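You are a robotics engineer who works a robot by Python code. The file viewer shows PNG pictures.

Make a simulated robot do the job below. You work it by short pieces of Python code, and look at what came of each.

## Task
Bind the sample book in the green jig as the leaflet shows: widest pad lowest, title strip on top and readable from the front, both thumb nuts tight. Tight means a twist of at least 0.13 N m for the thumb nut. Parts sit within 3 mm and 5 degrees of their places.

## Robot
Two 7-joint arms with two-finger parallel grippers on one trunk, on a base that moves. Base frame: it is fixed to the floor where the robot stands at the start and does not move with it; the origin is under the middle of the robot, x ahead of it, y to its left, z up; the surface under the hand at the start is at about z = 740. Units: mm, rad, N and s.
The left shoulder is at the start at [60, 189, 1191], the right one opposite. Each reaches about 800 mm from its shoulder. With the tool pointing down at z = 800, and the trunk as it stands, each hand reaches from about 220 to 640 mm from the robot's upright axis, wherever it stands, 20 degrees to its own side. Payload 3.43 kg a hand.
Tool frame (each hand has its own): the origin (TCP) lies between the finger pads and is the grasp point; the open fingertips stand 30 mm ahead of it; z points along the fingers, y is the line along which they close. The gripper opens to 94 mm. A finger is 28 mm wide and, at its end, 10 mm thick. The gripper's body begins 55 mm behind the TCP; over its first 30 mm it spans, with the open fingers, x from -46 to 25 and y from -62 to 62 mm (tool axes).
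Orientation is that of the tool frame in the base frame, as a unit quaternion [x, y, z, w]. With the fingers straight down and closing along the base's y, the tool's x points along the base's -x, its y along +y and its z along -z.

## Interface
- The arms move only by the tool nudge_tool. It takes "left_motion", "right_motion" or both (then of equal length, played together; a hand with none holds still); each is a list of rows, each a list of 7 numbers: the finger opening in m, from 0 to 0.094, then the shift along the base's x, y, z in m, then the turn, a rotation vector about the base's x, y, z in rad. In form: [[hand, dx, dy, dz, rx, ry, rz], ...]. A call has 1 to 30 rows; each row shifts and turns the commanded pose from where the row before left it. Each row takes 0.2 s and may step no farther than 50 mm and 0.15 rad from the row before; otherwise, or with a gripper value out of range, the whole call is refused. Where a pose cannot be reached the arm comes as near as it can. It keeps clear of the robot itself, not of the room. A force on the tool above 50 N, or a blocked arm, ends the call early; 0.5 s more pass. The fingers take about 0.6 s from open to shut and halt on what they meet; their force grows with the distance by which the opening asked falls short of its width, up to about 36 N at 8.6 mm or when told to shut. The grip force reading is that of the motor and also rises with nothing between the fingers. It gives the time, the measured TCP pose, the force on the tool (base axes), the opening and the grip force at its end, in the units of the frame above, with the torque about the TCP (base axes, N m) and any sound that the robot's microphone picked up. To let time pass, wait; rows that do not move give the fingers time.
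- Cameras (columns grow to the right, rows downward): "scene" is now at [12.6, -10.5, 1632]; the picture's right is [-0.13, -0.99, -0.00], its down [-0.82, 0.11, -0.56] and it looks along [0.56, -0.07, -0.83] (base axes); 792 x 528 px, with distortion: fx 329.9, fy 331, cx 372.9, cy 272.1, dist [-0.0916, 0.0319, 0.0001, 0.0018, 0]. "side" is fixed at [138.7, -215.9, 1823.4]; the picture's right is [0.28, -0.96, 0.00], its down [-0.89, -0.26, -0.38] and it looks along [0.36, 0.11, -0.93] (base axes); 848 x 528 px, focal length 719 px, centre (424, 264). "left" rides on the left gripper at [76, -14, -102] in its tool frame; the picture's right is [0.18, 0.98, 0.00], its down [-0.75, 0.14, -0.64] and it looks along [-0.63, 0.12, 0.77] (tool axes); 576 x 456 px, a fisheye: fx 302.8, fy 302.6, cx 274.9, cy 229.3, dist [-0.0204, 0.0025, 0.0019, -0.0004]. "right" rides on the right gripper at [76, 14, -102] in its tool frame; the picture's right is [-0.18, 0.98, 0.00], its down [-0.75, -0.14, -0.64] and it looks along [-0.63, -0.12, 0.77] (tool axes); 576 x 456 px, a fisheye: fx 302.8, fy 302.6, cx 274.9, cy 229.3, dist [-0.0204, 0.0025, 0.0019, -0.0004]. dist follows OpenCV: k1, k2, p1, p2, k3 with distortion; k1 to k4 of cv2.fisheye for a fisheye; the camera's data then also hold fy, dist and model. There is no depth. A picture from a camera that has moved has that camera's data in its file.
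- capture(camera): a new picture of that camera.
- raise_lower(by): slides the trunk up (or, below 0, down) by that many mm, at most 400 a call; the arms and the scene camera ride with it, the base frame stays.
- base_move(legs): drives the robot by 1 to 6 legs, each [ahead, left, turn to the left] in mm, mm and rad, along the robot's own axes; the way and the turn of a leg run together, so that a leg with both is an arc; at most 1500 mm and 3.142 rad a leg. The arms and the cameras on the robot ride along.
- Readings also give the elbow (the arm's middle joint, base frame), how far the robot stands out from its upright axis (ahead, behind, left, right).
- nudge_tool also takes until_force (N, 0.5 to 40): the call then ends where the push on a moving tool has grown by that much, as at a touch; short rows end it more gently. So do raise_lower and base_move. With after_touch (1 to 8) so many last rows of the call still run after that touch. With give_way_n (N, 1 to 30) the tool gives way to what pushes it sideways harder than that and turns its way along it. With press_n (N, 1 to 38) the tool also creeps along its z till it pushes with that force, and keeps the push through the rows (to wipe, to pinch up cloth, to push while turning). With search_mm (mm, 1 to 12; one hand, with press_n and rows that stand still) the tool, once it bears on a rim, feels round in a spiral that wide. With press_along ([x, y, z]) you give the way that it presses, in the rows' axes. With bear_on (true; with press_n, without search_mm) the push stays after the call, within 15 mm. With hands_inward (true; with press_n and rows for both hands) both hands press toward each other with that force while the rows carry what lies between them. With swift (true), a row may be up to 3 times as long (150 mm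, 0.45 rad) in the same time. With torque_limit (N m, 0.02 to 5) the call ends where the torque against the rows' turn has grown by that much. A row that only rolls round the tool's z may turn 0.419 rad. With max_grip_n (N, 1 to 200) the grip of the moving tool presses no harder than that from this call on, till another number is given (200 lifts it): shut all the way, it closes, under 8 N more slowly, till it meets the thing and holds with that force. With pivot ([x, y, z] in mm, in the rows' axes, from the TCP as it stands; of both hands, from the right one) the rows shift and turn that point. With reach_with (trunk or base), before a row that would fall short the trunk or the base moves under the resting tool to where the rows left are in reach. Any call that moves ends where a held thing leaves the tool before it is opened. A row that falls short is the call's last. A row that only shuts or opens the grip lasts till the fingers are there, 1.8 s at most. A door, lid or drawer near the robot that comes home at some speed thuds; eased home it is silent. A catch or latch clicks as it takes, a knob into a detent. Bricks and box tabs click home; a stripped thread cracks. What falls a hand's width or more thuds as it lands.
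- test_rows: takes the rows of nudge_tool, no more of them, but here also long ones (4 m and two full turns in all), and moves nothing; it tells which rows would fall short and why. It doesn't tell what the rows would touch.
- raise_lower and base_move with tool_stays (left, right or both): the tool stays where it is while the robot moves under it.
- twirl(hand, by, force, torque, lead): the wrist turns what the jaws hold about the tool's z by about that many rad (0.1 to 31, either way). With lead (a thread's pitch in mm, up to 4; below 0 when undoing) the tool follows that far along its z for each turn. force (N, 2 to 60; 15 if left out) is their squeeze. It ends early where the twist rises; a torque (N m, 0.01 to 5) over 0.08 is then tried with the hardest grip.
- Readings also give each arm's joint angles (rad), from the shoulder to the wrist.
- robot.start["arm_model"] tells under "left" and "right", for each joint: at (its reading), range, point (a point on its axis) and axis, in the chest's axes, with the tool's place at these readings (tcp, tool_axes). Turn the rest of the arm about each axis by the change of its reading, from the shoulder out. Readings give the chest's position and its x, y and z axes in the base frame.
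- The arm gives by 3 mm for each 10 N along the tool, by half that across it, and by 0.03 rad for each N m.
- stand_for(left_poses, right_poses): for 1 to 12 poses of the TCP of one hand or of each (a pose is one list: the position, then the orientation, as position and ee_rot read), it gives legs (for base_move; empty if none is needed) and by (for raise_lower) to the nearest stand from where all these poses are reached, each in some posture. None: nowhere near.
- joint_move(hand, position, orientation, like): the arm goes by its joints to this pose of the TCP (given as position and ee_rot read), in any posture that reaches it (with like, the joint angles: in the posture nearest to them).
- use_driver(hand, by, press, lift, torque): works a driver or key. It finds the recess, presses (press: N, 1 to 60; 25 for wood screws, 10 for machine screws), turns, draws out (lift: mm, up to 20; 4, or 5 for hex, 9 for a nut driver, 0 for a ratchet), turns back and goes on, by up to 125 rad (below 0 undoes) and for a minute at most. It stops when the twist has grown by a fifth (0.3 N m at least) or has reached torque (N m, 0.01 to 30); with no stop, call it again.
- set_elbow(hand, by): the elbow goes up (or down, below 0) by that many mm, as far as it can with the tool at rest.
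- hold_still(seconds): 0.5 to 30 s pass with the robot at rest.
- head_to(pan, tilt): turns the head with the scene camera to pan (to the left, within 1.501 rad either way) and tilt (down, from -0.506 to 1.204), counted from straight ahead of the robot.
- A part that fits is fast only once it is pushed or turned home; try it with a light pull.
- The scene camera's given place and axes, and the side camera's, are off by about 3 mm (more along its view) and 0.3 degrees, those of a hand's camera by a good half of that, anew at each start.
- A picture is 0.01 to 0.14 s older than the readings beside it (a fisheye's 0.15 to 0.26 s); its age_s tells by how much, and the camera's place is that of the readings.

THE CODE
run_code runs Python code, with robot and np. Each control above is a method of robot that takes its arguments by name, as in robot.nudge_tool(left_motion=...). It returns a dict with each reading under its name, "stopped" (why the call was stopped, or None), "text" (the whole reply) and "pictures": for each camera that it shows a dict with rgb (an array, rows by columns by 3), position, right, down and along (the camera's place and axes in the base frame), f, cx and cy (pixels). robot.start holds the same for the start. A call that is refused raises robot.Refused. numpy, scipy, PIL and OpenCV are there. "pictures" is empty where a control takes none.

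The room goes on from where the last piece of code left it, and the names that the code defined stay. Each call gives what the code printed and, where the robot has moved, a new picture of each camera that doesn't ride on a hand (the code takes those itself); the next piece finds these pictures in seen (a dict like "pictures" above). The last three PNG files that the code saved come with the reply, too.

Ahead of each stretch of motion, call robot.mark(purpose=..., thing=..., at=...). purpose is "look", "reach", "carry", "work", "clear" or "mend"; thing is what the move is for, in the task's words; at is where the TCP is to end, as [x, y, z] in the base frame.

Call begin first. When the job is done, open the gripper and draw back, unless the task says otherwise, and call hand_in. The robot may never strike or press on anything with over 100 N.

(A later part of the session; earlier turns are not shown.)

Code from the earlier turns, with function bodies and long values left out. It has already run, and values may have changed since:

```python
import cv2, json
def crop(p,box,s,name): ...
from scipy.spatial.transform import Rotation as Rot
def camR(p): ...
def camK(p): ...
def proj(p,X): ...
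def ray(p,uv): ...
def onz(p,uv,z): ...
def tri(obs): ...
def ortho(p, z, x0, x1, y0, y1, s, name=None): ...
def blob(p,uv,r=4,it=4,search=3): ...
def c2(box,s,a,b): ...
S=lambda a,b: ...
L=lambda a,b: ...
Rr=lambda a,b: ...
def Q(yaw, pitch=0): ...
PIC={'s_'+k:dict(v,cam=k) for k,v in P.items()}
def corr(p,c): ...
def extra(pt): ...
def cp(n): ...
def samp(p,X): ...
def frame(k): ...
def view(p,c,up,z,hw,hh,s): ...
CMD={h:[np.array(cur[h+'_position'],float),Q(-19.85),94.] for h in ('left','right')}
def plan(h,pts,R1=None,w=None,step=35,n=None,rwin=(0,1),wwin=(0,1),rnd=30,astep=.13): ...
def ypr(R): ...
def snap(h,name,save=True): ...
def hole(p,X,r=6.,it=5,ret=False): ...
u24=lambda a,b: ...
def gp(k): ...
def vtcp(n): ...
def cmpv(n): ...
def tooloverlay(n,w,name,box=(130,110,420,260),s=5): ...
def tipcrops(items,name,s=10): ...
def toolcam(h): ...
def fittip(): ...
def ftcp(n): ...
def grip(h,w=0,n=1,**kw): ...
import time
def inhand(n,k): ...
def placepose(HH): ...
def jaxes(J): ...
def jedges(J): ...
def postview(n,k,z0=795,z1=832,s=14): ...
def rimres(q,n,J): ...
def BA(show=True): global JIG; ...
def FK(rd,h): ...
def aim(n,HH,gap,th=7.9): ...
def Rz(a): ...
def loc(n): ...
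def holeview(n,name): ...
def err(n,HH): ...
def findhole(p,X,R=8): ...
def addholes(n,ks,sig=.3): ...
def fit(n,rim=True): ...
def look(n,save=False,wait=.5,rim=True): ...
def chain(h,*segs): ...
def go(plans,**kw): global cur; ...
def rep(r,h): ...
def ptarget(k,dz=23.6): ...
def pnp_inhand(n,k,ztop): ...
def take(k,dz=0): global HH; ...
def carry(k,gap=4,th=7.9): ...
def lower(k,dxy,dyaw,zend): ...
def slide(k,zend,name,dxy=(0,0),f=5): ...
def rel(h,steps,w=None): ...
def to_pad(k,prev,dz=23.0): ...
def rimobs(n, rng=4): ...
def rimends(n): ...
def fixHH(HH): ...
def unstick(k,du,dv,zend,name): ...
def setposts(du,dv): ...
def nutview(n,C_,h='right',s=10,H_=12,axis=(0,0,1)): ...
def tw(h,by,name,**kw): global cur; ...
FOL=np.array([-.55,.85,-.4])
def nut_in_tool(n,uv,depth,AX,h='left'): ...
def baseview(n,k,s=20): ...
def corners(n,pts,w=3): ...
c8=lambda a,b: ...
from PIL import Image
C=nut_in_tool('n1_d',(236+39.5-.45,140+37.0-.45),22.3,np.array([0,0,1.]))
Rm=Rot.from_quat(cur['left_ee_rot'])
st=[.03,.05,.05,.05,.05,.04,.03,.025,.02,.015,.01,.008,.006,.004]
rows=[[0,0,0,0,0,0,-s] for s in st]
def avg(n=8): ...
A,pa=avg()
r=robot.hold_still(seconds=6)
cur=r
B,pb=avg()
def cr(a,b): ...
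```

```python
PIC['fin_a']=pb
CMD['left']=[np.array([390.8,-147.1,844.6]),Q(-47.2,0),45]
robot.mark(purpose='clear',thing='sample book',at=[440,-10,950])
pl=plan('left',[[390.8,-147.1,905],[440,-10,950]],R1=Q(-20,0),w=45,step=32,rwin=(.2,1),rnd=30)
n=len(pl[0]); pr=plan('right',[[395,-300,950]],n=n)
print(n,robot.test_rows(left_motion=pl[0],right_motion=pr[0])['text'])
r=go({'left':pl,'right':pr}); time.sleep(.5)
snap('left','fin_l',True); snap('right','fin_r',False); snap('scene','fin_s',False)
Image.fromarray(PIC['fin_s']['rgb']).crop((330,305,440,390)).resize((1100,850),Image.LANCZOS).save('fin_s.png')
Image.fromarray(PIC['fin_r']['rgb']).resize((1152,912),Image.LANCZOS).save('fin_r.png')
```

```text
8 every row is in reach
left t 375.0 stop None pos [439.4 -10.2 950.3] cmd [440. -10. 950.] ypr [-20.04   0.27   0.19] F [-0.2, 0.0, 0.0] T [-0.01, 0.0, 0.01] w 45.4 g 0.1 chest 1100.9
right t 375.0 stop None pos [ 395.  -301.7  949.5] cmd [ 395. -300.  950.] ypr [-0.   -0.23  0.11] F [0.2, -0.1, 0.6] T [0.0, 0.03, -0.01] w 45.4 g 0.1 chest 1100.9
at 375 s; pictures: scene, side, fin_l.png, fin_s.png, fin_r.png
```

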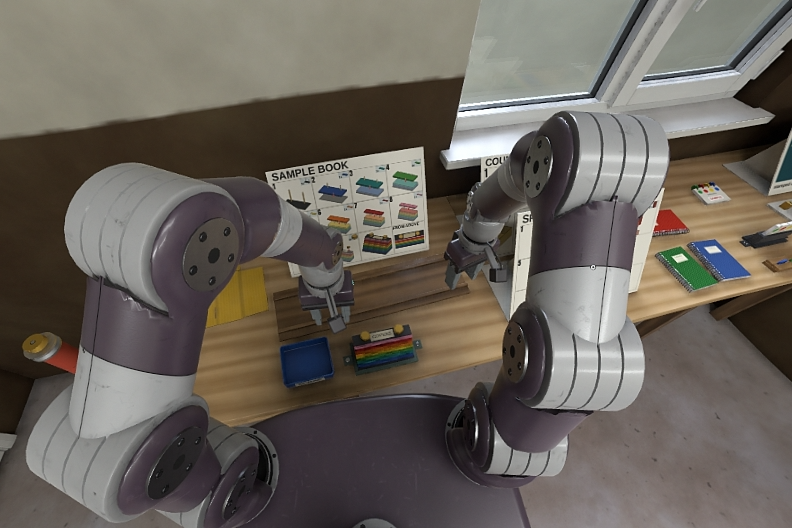

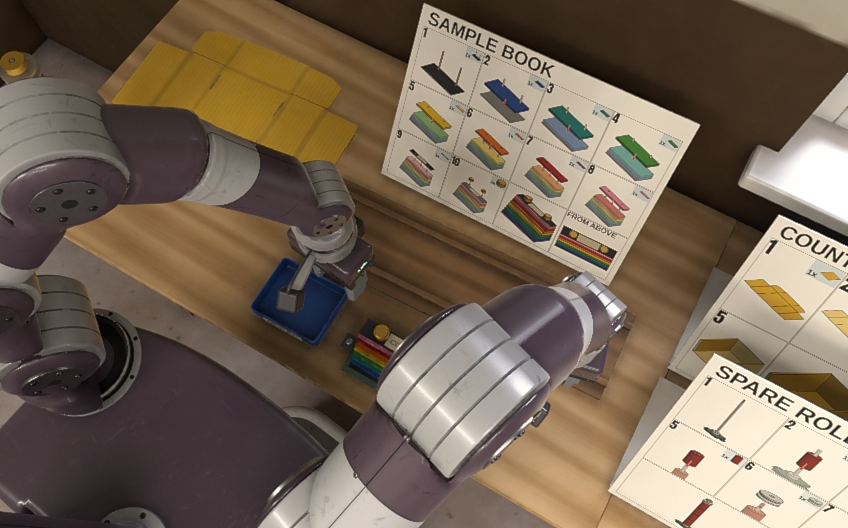

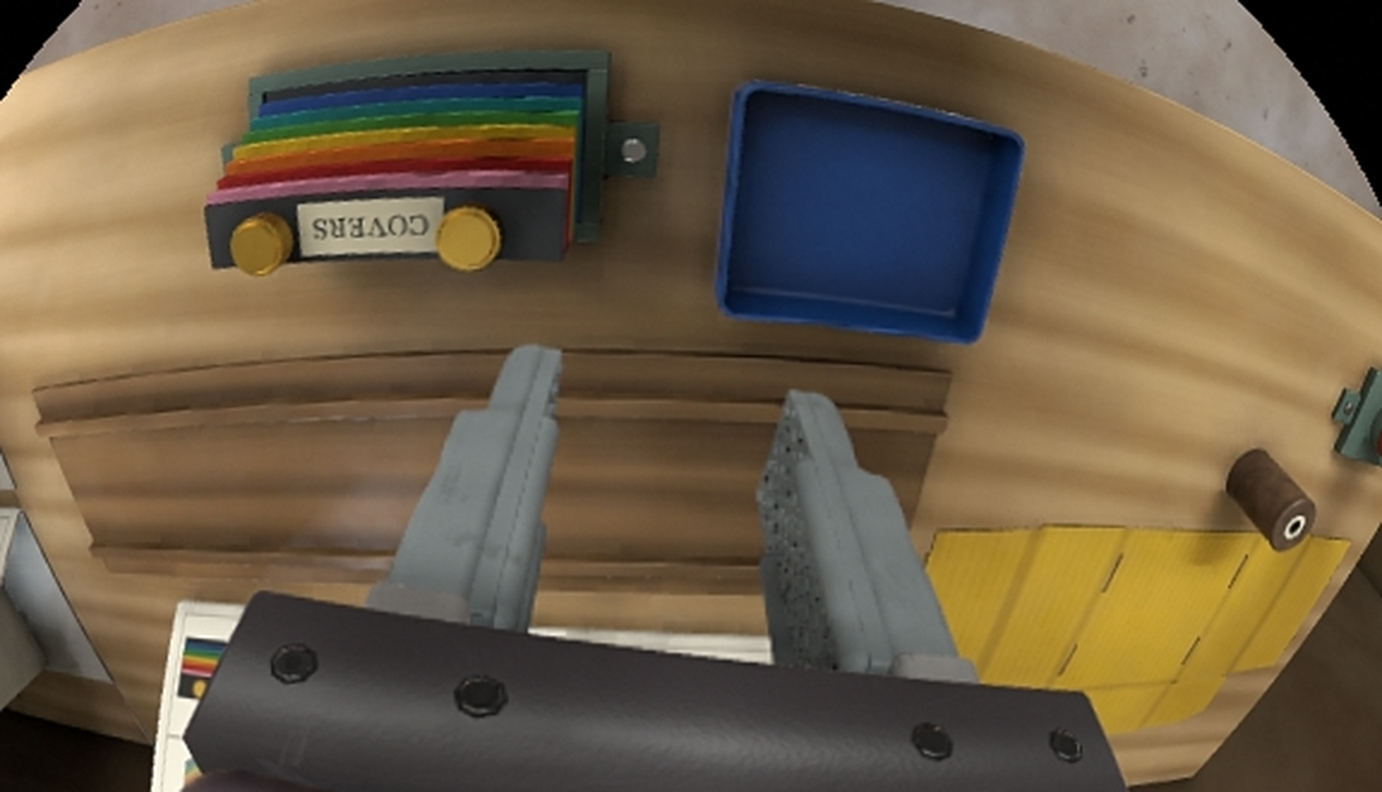

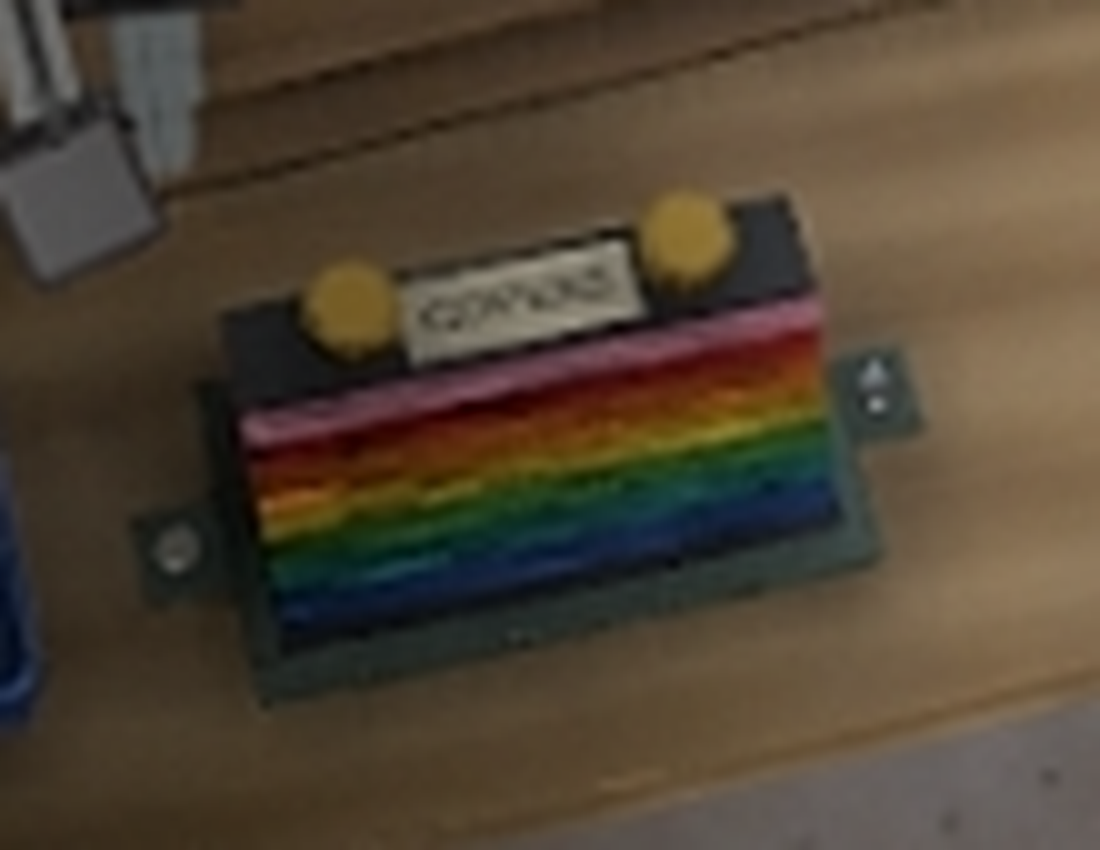

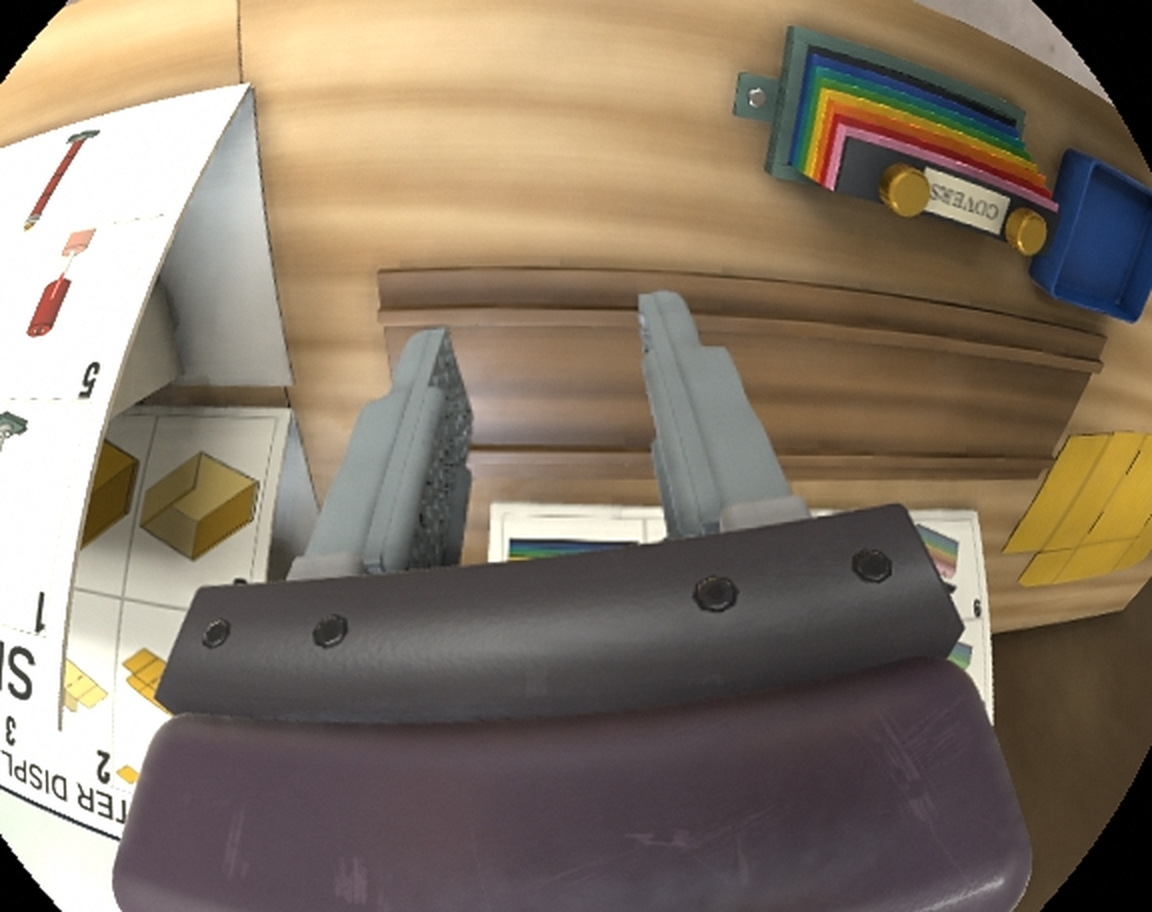

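```python
def tri(obs):
    A=np.zeros((3,3)); b=np.zeros(3)
    for pic,uv in obs:
        d=ray(pic,[uv])[0]; d=d/np.linalg.norm(d); M=np.eye(3)-np.outer(d,d); A+=M; b+=M@np.array(pic['position'])
    return np.linalg.solve(A,b)
L_,R_=PIC['fin_l'],PIC['fin_r']
print('right nut',tri([(L_,(257/2.4-.5,247/2.4-.5)),(R_,(908/2-.5,194/2-.5))]))
print('left nut',tri([(L_,(467/2.4-.5,242/2.4-.5)),(R_,(1030/2-.5,235/2-.5))]))
s0=robot.start['pictures']['side']['rgb']; s1=seen['side']['rgb']
Image.fromarray(np.vstack([s0,s1])).save('ba.png')
```

```text
right nut [ 392.105 -146.191  819.365]
left nut [412.42  -68.603 820.555]
at 375 s; pictures: ba.png
```

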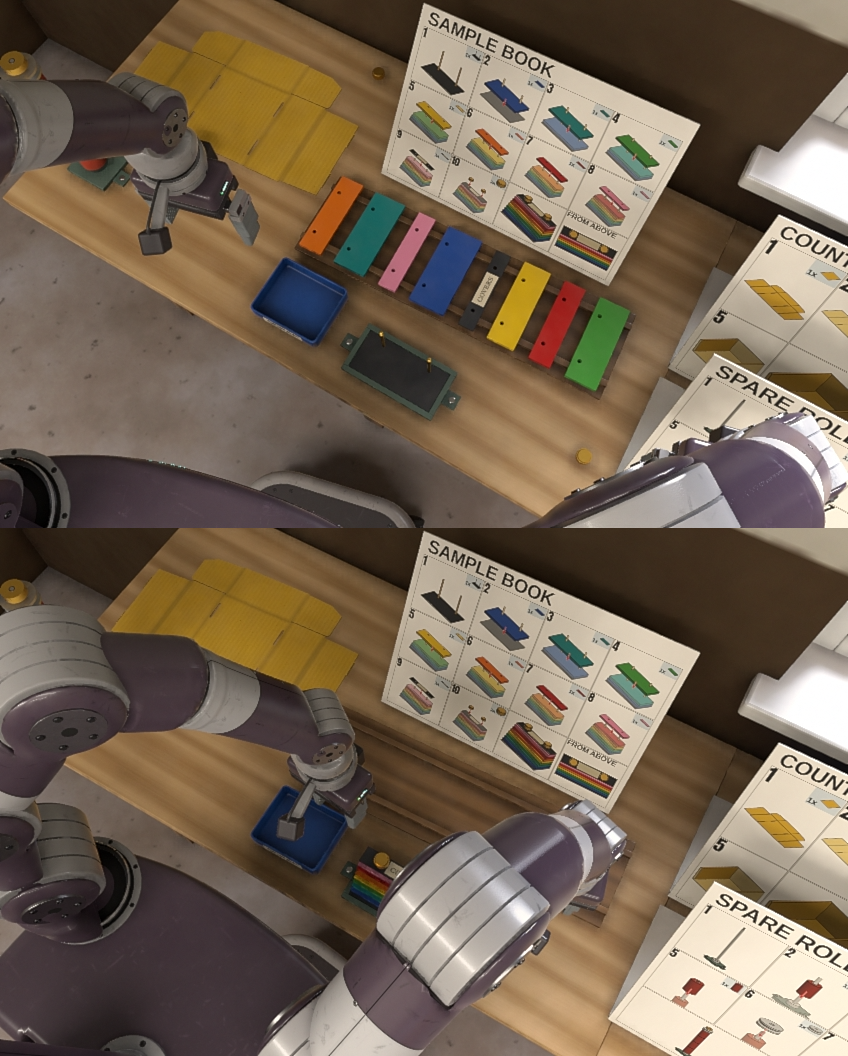

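Request:
hand_in()

```text
Handed in.
```

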